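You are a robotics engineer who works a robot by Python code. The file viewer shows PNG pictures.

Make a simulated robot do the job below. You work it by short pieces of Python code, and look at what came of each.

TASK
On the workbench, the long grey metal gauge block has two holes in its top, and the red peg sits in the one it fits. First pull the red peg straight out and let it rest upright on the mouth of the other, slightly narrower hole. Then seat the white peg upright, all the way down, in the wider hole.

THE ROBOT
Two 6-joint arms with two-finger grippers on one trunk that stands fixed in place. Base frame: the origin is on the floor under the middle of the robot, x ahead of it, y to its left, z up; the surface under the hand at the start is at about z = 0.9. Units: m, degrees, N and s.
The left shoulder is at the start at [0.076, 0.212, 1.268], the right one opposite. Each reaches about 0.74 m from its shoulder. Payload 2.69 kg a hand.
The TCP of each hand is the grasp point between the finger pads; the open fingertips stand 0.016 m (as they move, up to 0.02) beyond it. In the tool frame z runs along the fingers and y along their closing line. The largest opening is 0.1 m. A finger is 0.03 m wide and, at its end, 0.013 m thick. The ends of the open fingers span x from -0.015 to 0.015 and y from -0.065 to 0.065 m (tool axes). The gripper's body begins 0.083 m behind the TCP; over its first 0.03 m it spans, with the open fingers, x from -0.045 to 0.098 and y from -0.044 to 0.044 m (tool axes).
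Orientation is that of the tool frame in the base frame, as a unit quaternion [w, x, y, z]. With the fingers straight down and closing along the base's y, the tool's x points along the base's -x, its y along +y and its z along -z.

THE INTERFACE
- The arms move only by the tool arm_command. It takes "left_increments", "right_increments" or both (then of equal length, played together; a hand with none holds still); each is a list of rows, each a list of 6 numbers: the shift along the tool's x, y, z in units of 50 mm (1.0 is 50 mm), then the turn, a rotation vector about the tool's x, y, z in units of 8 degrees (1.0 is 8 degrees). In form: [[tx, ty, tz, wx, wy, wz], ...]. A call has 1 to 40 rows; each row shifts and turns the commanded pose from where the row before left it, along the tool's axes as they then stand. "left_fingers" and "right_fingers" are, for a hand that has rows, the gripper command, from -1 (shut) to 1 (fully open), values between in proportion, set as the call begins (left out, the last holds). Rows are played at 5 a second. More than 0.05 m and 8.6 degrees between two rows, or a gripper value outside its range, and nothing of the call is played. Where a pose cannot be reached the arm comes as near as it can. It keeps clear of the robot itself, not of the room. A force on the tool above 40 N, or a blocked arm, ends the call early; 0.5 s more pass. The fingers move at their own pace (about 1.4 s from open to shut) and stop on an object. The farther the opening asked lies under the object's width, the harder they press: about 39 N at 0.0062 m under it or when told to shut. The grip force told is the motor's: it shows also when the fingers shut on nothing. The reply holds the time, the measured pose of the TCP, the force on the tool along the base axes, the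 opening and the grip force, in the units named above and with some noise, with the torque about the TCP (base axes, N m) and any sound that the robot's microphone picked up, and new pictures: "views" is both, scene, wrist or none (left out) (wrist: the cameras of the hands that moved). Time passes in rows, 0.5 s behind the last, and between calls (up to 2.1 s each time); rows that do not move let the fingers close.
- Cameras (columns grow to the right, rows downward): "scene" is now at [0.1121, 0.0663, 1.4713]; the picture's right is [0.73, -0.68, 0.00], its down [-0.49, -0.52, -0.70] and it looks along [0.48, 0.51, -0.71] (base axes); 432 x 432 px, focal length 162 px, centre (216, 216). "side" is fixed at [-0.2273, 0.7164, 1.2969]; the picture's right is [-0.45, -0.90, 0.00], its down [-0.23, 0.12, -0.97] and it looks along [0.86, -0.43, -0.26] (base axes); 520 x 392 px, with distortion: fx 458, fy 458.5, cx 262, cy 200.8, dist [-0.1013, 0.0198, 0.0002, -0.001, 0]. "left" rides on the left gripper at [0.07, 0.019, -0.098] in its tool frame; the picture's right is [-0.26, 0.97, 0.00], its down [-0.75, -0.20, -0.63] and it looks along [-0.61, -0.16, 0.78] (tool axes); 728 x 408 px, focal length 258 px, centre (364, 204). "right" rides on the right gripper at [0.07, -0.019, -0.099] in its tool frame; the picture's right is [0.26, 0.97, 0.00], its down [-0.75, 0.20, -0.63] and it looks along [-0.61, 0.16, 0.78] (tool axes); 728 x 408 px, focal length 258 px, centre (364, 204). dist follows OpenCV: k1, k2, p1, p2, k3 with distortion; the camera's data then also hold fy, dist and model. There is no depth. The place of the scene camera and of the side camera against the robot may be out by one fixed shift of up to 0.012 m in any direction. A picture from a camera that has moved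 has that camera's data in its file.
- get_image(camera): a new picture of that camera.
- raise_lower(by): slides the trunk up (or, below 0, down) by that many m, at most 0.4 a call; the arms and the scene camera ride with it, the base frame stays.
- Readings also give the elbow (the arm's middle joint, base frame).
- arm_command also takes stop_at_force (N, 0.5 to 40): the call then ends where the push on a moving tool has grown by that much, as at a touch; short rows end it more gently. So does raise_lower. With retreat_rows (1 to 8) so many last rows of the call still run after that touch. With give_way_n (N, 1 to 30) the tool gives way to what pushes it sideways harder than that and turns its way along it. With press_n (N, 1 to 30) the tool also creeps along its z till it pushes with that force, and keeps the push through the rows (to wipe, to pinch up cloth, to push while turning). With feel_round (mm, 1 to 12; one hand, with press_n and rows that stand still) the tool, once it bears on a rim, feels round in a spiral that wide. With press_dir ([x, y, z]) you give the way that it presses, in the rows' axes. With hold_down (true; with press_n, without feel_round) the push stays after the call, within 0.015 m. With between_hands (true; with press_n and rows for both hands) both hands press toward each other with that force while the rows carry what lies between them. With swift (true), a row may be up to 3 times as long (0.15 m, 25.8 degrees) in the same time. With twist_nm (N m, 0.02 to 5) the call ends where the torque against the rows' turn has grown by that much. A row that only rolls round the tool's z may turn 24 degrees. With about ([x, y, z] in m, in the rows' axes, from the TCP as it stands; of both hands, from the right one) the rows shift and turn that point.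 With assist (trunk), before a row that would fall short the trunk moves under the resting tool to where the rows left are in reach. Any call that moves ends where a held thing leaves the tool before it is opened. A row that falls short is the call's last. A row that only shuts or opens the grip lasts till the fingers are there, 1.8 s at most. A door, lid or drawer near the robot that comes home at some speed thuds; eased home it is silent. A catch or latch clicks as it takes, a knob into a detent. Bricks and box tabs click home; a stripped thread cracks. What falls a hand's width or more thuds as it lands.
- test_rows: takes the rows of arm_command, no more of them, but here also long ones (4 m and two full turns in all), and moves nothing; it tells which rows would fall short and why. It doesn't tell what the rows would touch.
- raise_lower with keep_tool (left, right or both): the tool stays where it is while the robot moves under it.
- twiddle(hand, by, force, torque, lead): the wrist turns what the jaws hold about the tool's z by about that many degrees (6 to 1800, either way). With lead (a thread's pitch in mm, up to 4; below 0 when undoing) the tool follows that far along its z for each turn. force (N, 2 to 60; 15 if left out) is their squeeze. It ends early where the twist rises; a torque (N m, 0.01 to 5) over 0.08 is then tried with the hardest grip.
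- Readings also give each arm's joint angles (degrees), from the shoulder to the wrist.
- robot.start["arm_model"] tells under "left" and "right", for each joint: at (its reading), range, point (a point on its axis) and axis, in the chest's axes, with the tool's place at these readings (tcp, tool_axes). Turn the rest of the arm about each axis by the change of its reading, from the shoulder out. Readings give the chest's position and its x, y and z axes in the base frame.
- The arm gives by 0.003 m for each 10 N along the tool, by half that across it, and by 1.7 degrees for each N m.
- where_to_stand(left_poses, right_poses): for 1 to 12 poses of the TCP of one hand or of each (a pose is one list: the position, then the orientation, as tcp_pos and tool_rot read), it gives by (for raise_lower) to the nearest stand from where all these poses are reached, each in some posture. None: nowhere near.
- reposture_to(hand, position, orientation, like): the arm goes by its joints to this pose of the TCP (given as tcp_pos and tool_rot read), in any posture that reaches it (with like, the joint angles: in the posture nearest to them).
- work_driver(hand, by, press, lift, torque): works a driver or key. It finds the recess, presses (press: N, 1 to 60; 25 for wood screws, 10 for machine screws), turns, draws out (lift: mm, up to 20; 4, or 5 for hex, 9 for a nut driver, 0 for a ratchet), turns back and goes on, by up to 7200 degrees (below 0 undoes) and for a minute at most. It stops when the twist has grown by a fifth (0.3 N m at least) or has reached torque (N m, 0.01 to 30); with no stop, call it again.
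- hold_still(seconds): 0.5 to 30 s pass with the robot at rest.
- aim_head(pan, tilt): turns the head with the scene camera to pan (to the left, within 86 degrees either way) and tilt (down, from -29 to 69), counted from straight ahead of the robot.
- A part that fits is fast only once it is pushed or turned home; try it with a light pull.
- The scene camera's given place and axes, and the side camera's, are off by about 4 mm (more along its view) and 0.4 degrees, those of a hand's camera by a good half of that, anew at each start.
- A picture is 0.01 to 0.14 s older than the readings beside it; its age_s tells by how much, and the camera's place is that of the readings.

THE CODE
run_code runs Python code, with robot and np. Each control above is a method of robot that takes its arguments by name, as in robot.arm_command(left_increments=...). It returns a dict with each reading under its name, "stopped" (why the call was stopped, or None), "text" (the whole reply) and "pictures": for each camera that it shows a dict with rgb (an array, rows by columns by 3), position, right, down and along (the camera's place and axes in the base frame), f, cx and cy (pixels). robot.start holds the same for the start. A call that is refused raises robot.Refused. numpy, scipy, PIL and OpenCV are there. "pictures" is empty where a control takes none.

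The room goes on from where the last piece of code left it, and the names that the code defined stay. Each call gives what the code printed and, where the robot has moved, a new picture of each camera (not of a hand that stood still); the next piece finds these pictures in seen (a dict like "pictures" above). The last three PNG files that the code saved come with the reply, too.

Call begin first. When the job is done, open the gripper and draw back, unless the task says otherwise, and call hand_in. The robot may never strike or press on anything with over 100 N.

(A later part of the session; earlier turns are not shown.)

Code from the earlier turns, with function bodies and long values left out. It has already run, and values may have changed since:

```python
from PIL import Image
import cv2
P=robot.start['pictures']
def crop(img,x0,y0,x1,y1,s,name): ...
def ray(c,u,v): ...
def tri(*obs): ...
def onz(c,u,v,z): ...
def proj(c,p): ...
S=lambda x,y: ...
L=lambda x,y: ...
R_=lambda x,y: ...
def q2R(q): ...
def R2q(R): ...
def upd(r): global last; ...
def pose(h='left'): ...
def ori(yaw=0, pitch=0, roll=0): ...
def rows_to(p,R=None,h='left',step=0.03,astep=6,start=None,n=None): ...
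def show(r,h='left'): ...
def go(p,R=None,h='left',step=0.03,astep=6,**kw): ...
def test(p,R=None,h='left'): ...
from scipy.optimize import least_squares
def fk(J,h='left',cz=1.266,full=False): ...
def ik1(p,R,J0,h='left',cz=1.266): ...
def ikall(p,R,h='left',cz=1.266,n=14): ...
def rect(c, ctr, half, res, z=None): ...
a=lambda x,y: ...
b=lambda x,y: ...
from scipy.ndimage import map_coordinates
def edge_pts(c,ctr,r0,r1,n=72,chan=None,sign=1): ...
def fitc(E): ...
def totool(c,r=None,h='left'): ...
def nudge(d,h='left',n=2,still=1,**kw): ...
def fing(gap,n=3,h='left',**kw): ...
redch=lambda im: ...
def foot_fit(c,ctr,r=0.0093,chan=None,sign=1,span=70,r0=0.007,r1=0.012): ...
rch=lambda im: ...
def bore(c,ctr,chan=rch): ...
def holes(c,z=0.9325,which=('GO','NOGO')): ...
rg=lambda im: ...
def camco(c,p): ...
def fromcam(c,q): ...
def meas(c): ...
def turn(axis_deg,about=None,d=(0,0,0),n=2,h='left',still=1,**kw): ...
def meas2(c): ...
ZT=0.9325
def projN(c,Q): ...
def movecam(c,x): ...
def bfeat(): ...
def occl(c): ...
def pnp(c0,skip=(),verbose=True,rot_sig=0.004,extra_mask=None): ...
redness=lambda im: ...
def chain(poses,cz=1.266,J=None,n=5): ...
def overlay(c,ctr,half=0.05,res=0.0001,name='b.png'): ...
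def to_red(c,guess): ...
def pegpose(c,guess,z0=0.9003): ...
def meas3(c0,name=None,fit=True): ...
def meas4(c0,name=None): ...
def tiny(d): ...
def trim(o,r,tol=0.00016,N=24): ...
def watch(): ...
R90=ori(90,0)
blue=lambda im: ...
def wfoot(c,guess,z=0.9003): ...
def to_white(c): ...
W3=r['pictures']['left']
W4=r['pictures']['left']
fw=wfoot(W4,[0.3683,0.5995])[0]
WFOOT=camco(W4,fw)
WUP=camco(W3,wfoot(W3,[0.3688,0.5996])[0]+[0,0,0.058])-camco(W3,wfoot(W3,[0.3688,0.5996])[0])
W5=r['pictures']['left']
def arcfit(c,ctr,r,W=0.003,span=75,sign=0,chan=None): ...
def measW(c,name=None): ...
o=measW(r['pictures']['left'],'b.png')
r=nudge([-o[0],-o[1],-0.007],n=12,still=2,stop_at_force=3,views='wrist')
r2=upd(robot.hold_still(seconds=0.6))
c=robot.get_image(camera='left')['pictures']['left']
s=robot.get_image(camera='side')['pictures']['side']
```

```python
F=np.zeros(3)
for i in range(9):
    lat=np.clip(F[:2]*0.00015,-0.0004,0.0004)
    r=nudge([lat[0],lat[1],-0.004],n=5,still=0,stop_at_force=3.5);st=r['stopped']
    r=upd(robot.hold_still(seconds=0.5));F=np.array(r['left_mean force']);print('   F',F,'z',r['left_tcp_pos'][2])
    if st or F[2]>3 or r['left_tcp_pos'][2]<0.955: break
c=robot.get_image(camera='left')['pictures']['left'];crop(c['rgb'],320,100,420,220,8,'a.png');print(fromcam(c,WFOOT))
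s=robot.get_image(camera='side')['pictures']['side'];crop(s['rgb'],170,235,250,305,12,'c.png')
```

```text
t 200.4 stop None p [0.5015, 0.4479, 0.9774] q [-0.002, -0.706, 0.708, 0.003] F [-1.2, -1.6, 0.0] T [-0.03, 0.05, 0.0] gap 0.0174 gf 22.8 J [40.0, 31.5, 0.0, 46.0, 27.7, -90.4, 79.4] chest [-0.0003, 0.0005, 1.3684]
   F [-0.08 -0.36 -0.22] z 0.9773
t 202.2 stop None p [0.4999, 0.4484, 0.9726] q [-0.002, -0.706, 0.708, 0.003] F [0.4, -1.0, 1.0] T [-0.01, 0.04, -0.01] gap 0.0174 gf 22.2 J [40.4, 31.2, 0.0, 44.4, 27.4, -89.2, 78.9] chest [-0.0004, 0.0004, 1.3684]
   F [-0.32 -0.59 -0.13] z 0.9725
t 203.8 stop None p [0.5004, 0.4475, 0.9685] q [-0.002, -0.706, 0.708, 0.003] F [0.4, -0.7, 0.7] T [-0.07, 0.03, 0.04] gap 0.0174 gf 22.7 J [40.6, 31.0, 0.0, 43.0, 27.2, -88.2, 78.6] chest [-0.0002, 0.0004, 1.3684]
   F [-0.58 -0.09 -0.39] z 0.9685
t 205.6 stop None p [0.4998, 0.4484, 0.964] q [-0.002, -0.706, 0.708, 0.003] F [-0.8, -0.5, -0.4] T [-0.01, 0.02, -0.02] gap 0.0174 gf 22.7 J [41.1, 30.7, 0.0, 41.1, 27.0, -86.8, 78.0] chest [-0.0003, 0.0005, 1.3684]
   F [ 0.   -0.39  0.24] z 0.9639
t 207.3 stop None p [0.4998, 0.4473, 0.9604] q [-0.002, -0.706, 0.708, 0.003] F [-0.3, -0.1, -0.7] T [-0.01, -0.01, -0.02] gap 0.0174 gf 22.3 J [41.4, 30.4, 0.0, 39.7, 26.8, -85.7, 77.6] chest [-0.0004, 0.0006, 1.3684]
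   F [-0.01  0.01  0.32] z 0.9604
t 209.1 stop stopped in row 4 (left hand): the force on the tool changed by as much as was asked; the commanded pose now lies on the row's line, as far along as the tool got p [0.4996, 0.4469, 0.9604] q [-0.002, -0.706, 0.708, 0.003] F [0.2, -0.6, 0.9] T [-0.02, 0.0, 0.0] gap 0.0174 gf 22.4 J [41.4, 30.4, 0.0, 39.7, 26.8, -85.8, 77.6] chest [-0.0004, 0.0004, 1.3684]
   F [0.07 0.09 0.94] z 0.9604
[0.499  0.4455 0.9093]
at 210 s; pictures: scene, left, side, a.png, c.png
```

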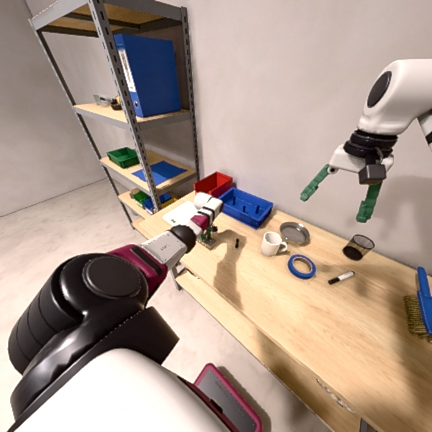

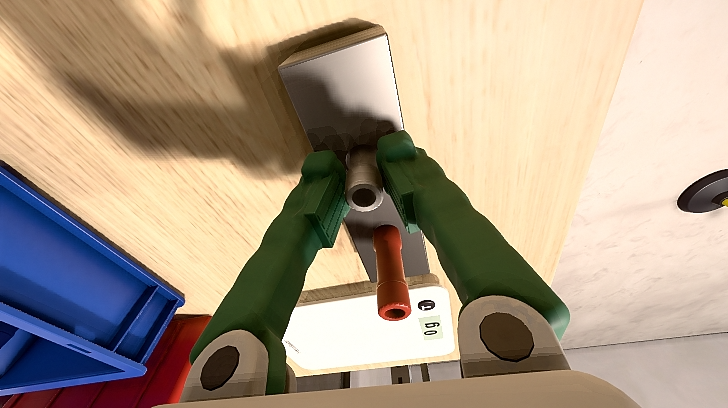

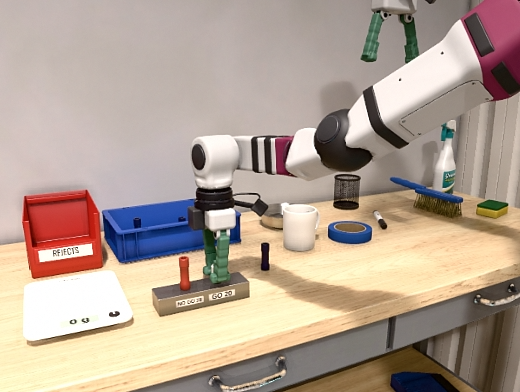

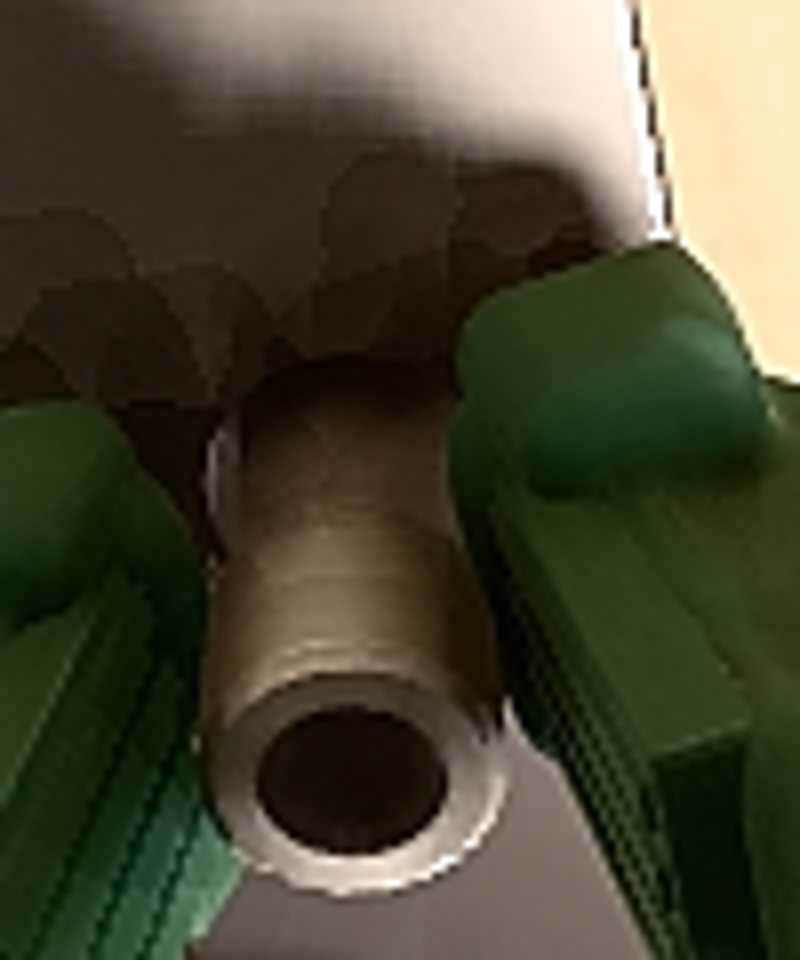

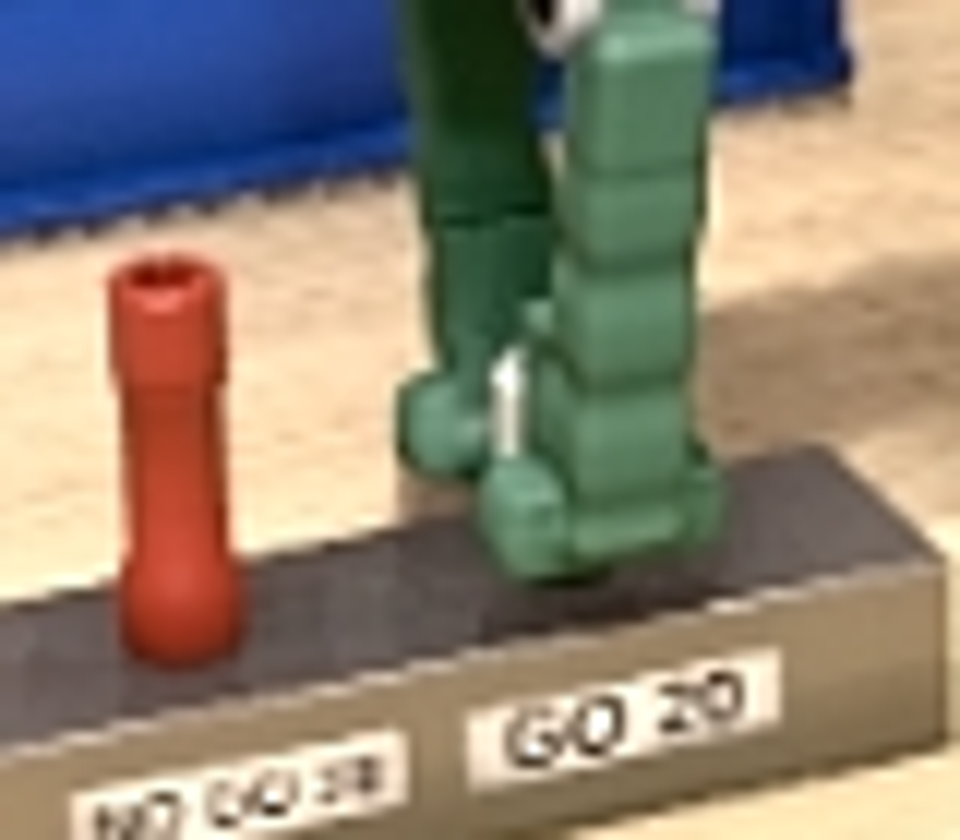

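```python
r=nudge([0,0,-0.005],n=10,still=0,stop_at_force=8)
r=upd(robot.hold_still(seconds=0.6));print(r['left_mean force'],r['left_tcp_pos'])
c=robot.get_image(camera='left')['pictures']['left'];print(fromcam(c,WFOOT))
if r['left_mean force'][2]>3:
    r=nudge([0,0,0.0015],n=2,still=3);print(r['left_mean force'])
r=fing(0.022,n=3);r=fing(0.038,n=3)
r=nudge([0,0,0.06],n=9,still=2,stop_at_force=4,views='wrist')
W6=r['pictures']['left'];crop(W6['rgb'],280,20,480,260,4.5,'a.png')
s=robot.get_image(camera='side')['pictures']['side'];crop(s['rgb'],145,235,255,320,10,'c.png')
```

```text
t 212.2 stop stopped in row 10 (left hand): the force on the tool changed by as much as was asked; the commanded pose now lies on the row's line, as far along as the tool got p [0.5002, 0.4471, 0.9603] q [-0.002, -0.706, 0.708, 0.003] F [-0.7, 0.2, 1.8] T [-0.03, 0.01, 0.02] gap 0.0174 gf 22.4 J [42.1, 30.4, 0.0, 38.2, 26.7, -85.1, 77.2] chest [-0.0011, 0.0002, 1.3678]
[-0.47, -0.56, 2.47] [0.5002, 0.4471, 0.9603]
[0.4995 0.4456 0.9093]
t 214.0 stop None p [0.4998, 0.4464, 0.9584] q [-0.002, -0.706, 0.708, 0.003] F [-0.2, 0.5, 0.6] T [0.0, -0.01, -0.01] gap 0.022 gf 0.1 J [41.3, 30.3, 0.0, 39.8, 26.7, -85.6, 77.7] chest [0.0003, 0.0009, 1.3679]
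t 215.2 stop None p [0.5, 0.4466, 0.9582] q [-0.002, -0.706, 0.708, 0.003] F [-0.3, 0.5, 0.6] T [-0.02, -0.02, -0.02] gap 0.0382 gf 0.0 J [41.4, 30.3, 0.0, 39.5, 26.7, -85.5, 77.6] chest [0.0004, 0.001, 1.3679]
t 218.3 stop None p [0.5007, 0.4478, 1.0197] q [-0.002, -0.706, 0.708, 0.003] F [-0.2, -0.2, -0.4] T [-0.01, 0.02, -0.01] gap 0.0382 gf 0.1 J [38.3, 34.2, 0.0, 58.3, 30.5, -100.3, 83.4] chest [0.0005, 0.001, 1.3679]
at 218 s; pictures: scene, left, side, a.png, c.png
```

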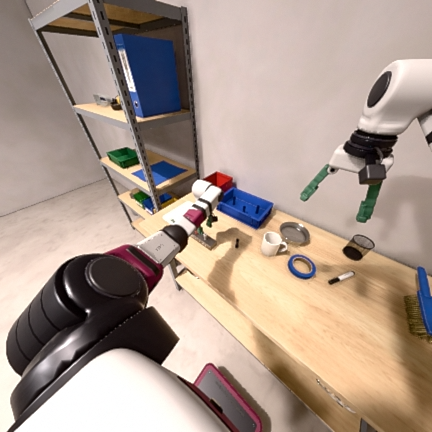

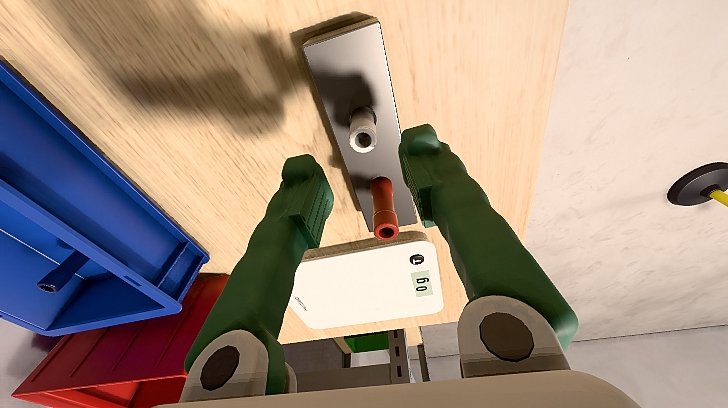

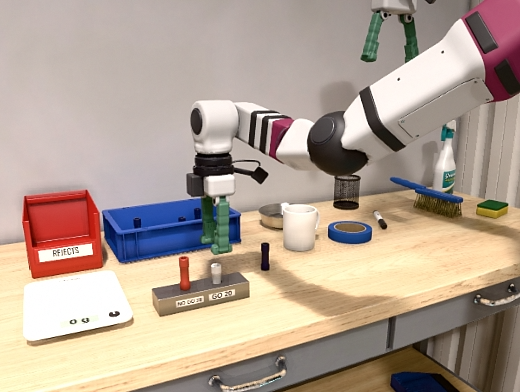

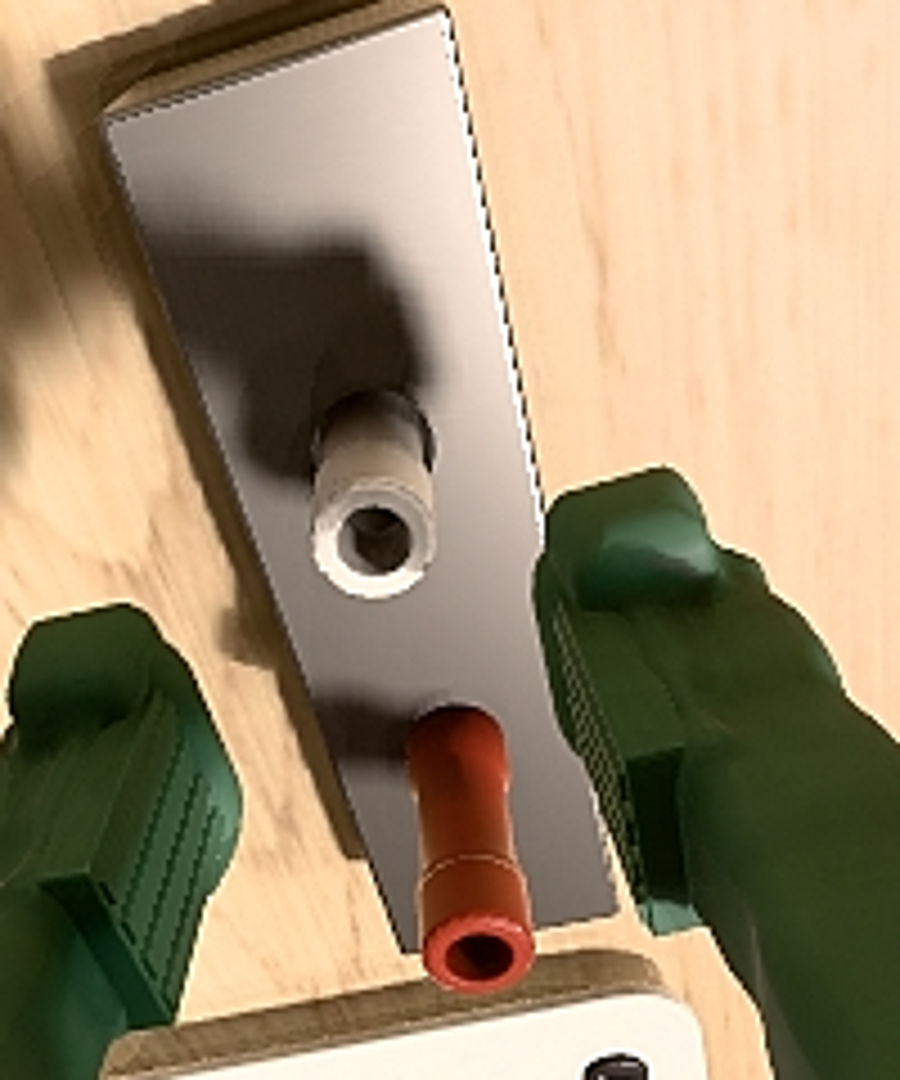

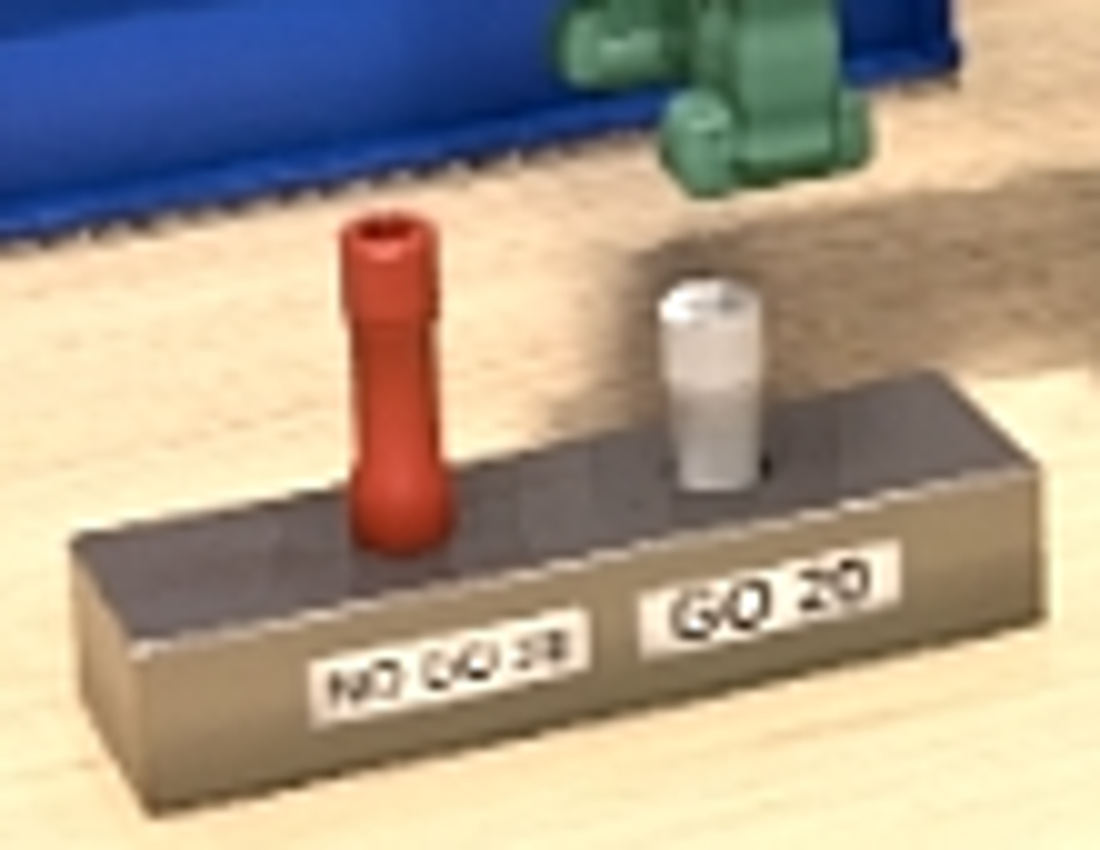

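```python
r=nudge([0,0,0.035],n=4,still=0)
test([0.44,0.46,1.13],ori(20,18))
r=go([0.44,0.46,1.13],ori(20,18),step=0.015,left_fingers=1.0)
s1=robot.get_image(camera='side')['pictures']['side']
r=upd(robot.hold_still(seconds=15));print(r['text'][-700:])
s2=robot.get_image(camera='side')['pictures']['side'];c=robot.get_image(camera='left')['pictures']['left']
im=np.vstack([P['side']['rgb'][170:370],s2['rgb'][170:370]]);Image.fromarray(im).resize((1300,1000),Image.BICUBIC).save('a.png')
im=np.hstack([s1['rgb'][245:310,160:240],s2['rgb'][245:310,160:240]]);Image.fromarray(im).resize((1440,585),Image.BICUBIC).save('b.png')
print(onz(s2,184,258.5,0.99))
for nm,(u,v),h in (('red top',(183.9,258.1),[0.4974,0.508]),('white top',(216.0,265.1),[0.4974,0.448])):
    b0={'red top':(90+380/4,180+432/4),'white top':(90+507/4,180+407/4)}[nm]
    base=proj(s2,h+[ZT]);off=np.array(b0)-base
    zs=np.arange(0,0.07,0.0002);er=[np.linalg.norm(proj(s2,h+[ZT+z])+off-[u,v]) for z in zs];print(nm,'height over block',zs[np.argmin(er)],'px off',round(min(er),2))
```

```text
t 219.4 stop None p [0.4995, 0.4474, 1.053] q [-0.002, -0.706, 0.708, 0.003] F [-0.1, 0.7, -1.1] T [-0.03, 0.02, 0.03] gap 0.0382 gf 0.1 J [38.7, 36.5, 0.0, 64.7, 33.0, -106.6, 86.0] chest [0.0002, 0.001, 1.3679]
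every row is in reach
t 222.2 stop None p [0.4396, 0.4601, 1.1318] q [0.155, -0.171, 0.973, 0.029] F [-0.3, 0.7, -0.6] T [0.0, -0.06, 0.0] gap 0.1 gf 0.0 J [13.2, 59.2, 0.0, 112.9, 53.2, -99.9, 41.5] chest [-0.0014, 0.0001, 1.3686]
_torque: [0.0, -0.01, -0.02]
left_finger_gap: 0.1
left_finger_force: 0.0
left_joint angles: [13.3, 59.1, 0.0, 112.6, 53.1, -100.0, 41.5]
left_elbow: [0.149, 0.4563, 1.2292]
right_tcp_pos: [0.5254, 0.0443, 1.3442]
right_tool_rot: [0.001, 0.0, 1.0, 0.0]
right_wrist_force: [0.3, 0.0, 0.8]
right_mean force: [-0.03, -0.03, 0.0]
right_torque: [0.01, 0.0, -0.01]
right_finger_gap: 0.0997
right_finger_force: 0.2
right_joint angles: [109.3, 1.4, 0.0, 10.5, -156.3, 112.6, -154.4]
right_elbow: [0.3384, -0.0938, 1.4783]
trunk travel left (down, up): [-0.926, 0.014]
chest position: [0.0, 0.0, 1.3688]
chest axes: [[1.0, 0.0, -0.0002], [0.0, 1.0, -0.0002], [0.0002, 0.0002, 1.0]]
head pan, tilt: [40.1, 42.1]
[0.5072 0.5042 0.99  ]
red top height over block 0.0572 px off 0.48
white top height over block 0.033 px off 0.23
at 237 s; pictures: scene, left, side, a.png, b.png
```

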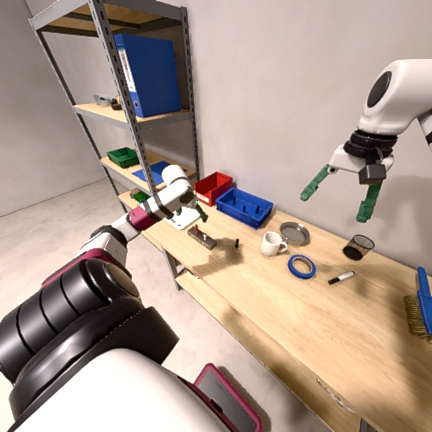

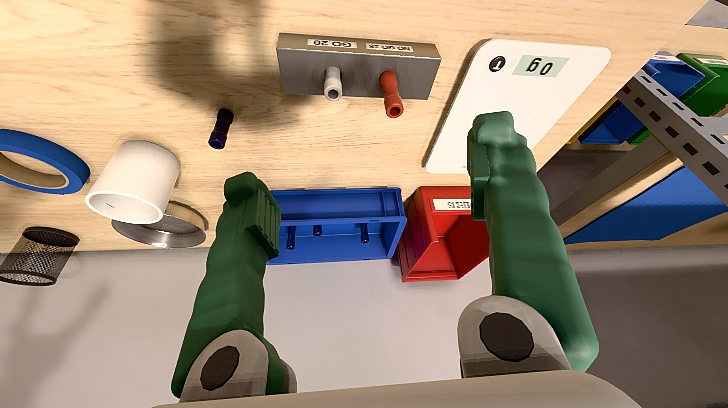

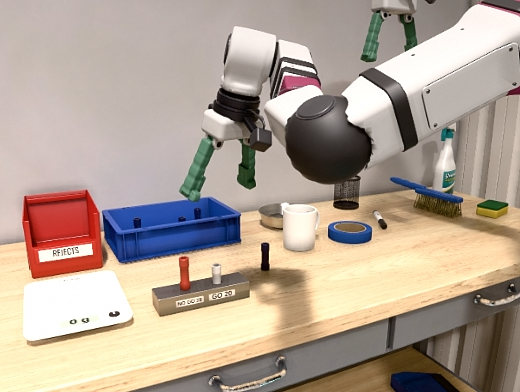

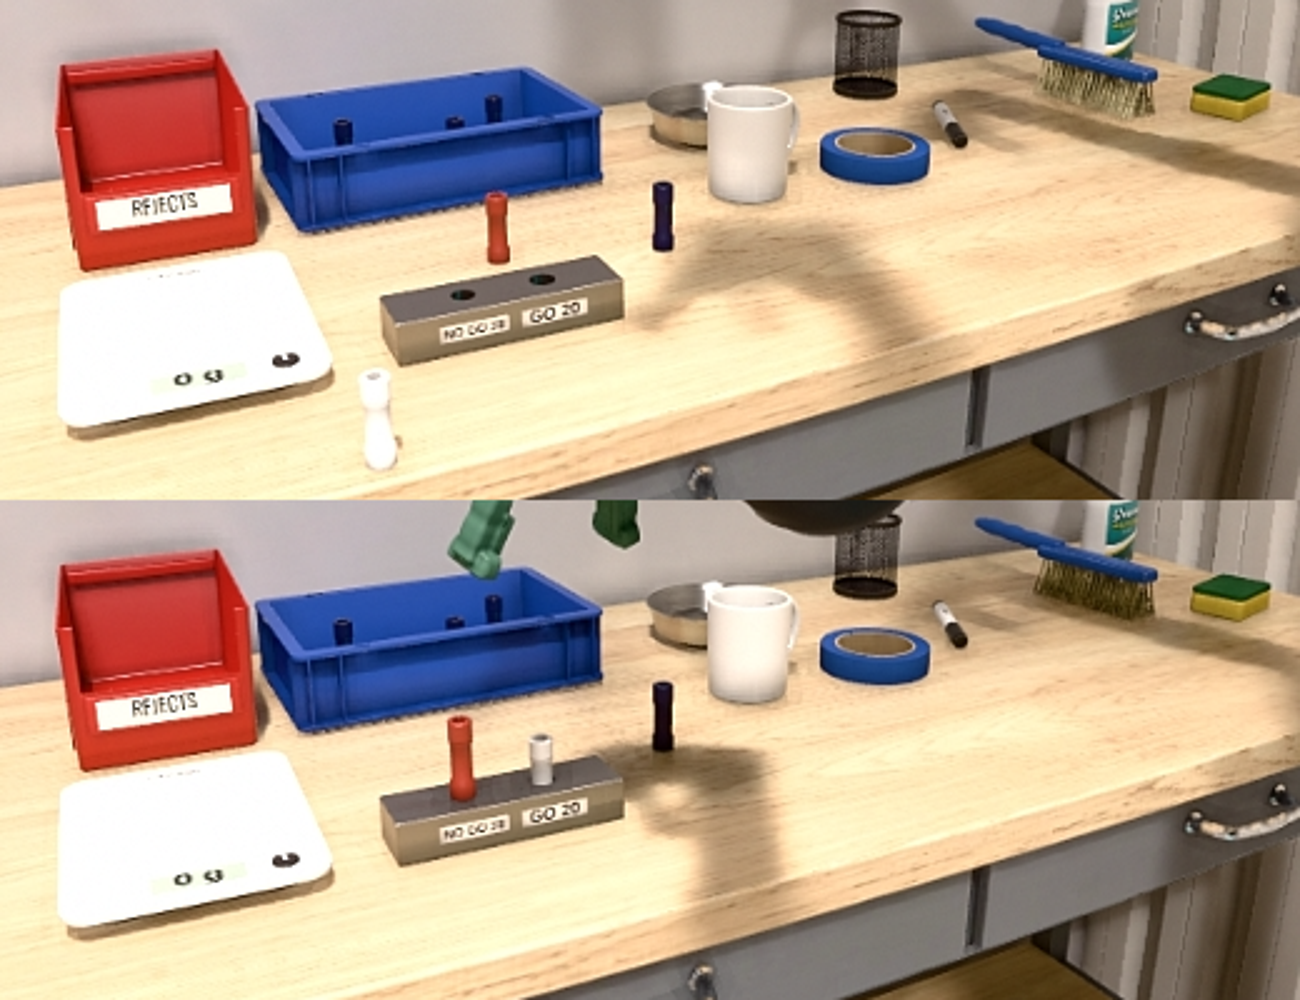

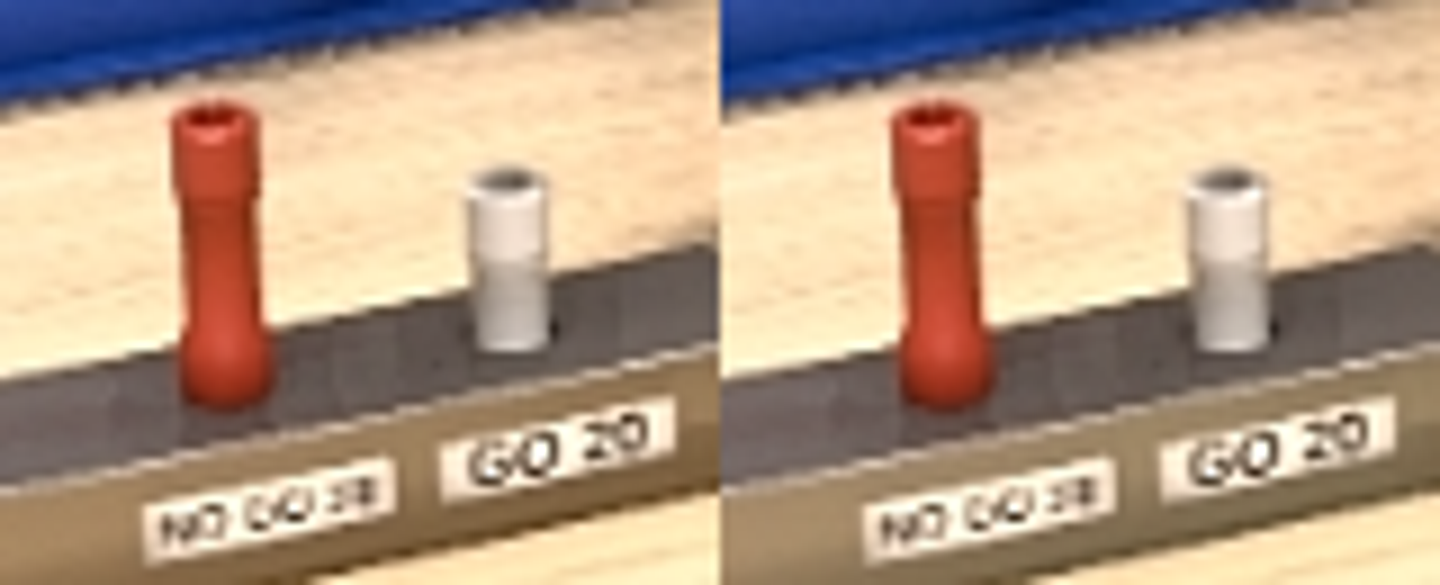

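Request:
hand_in()

```text
Handed in.
```

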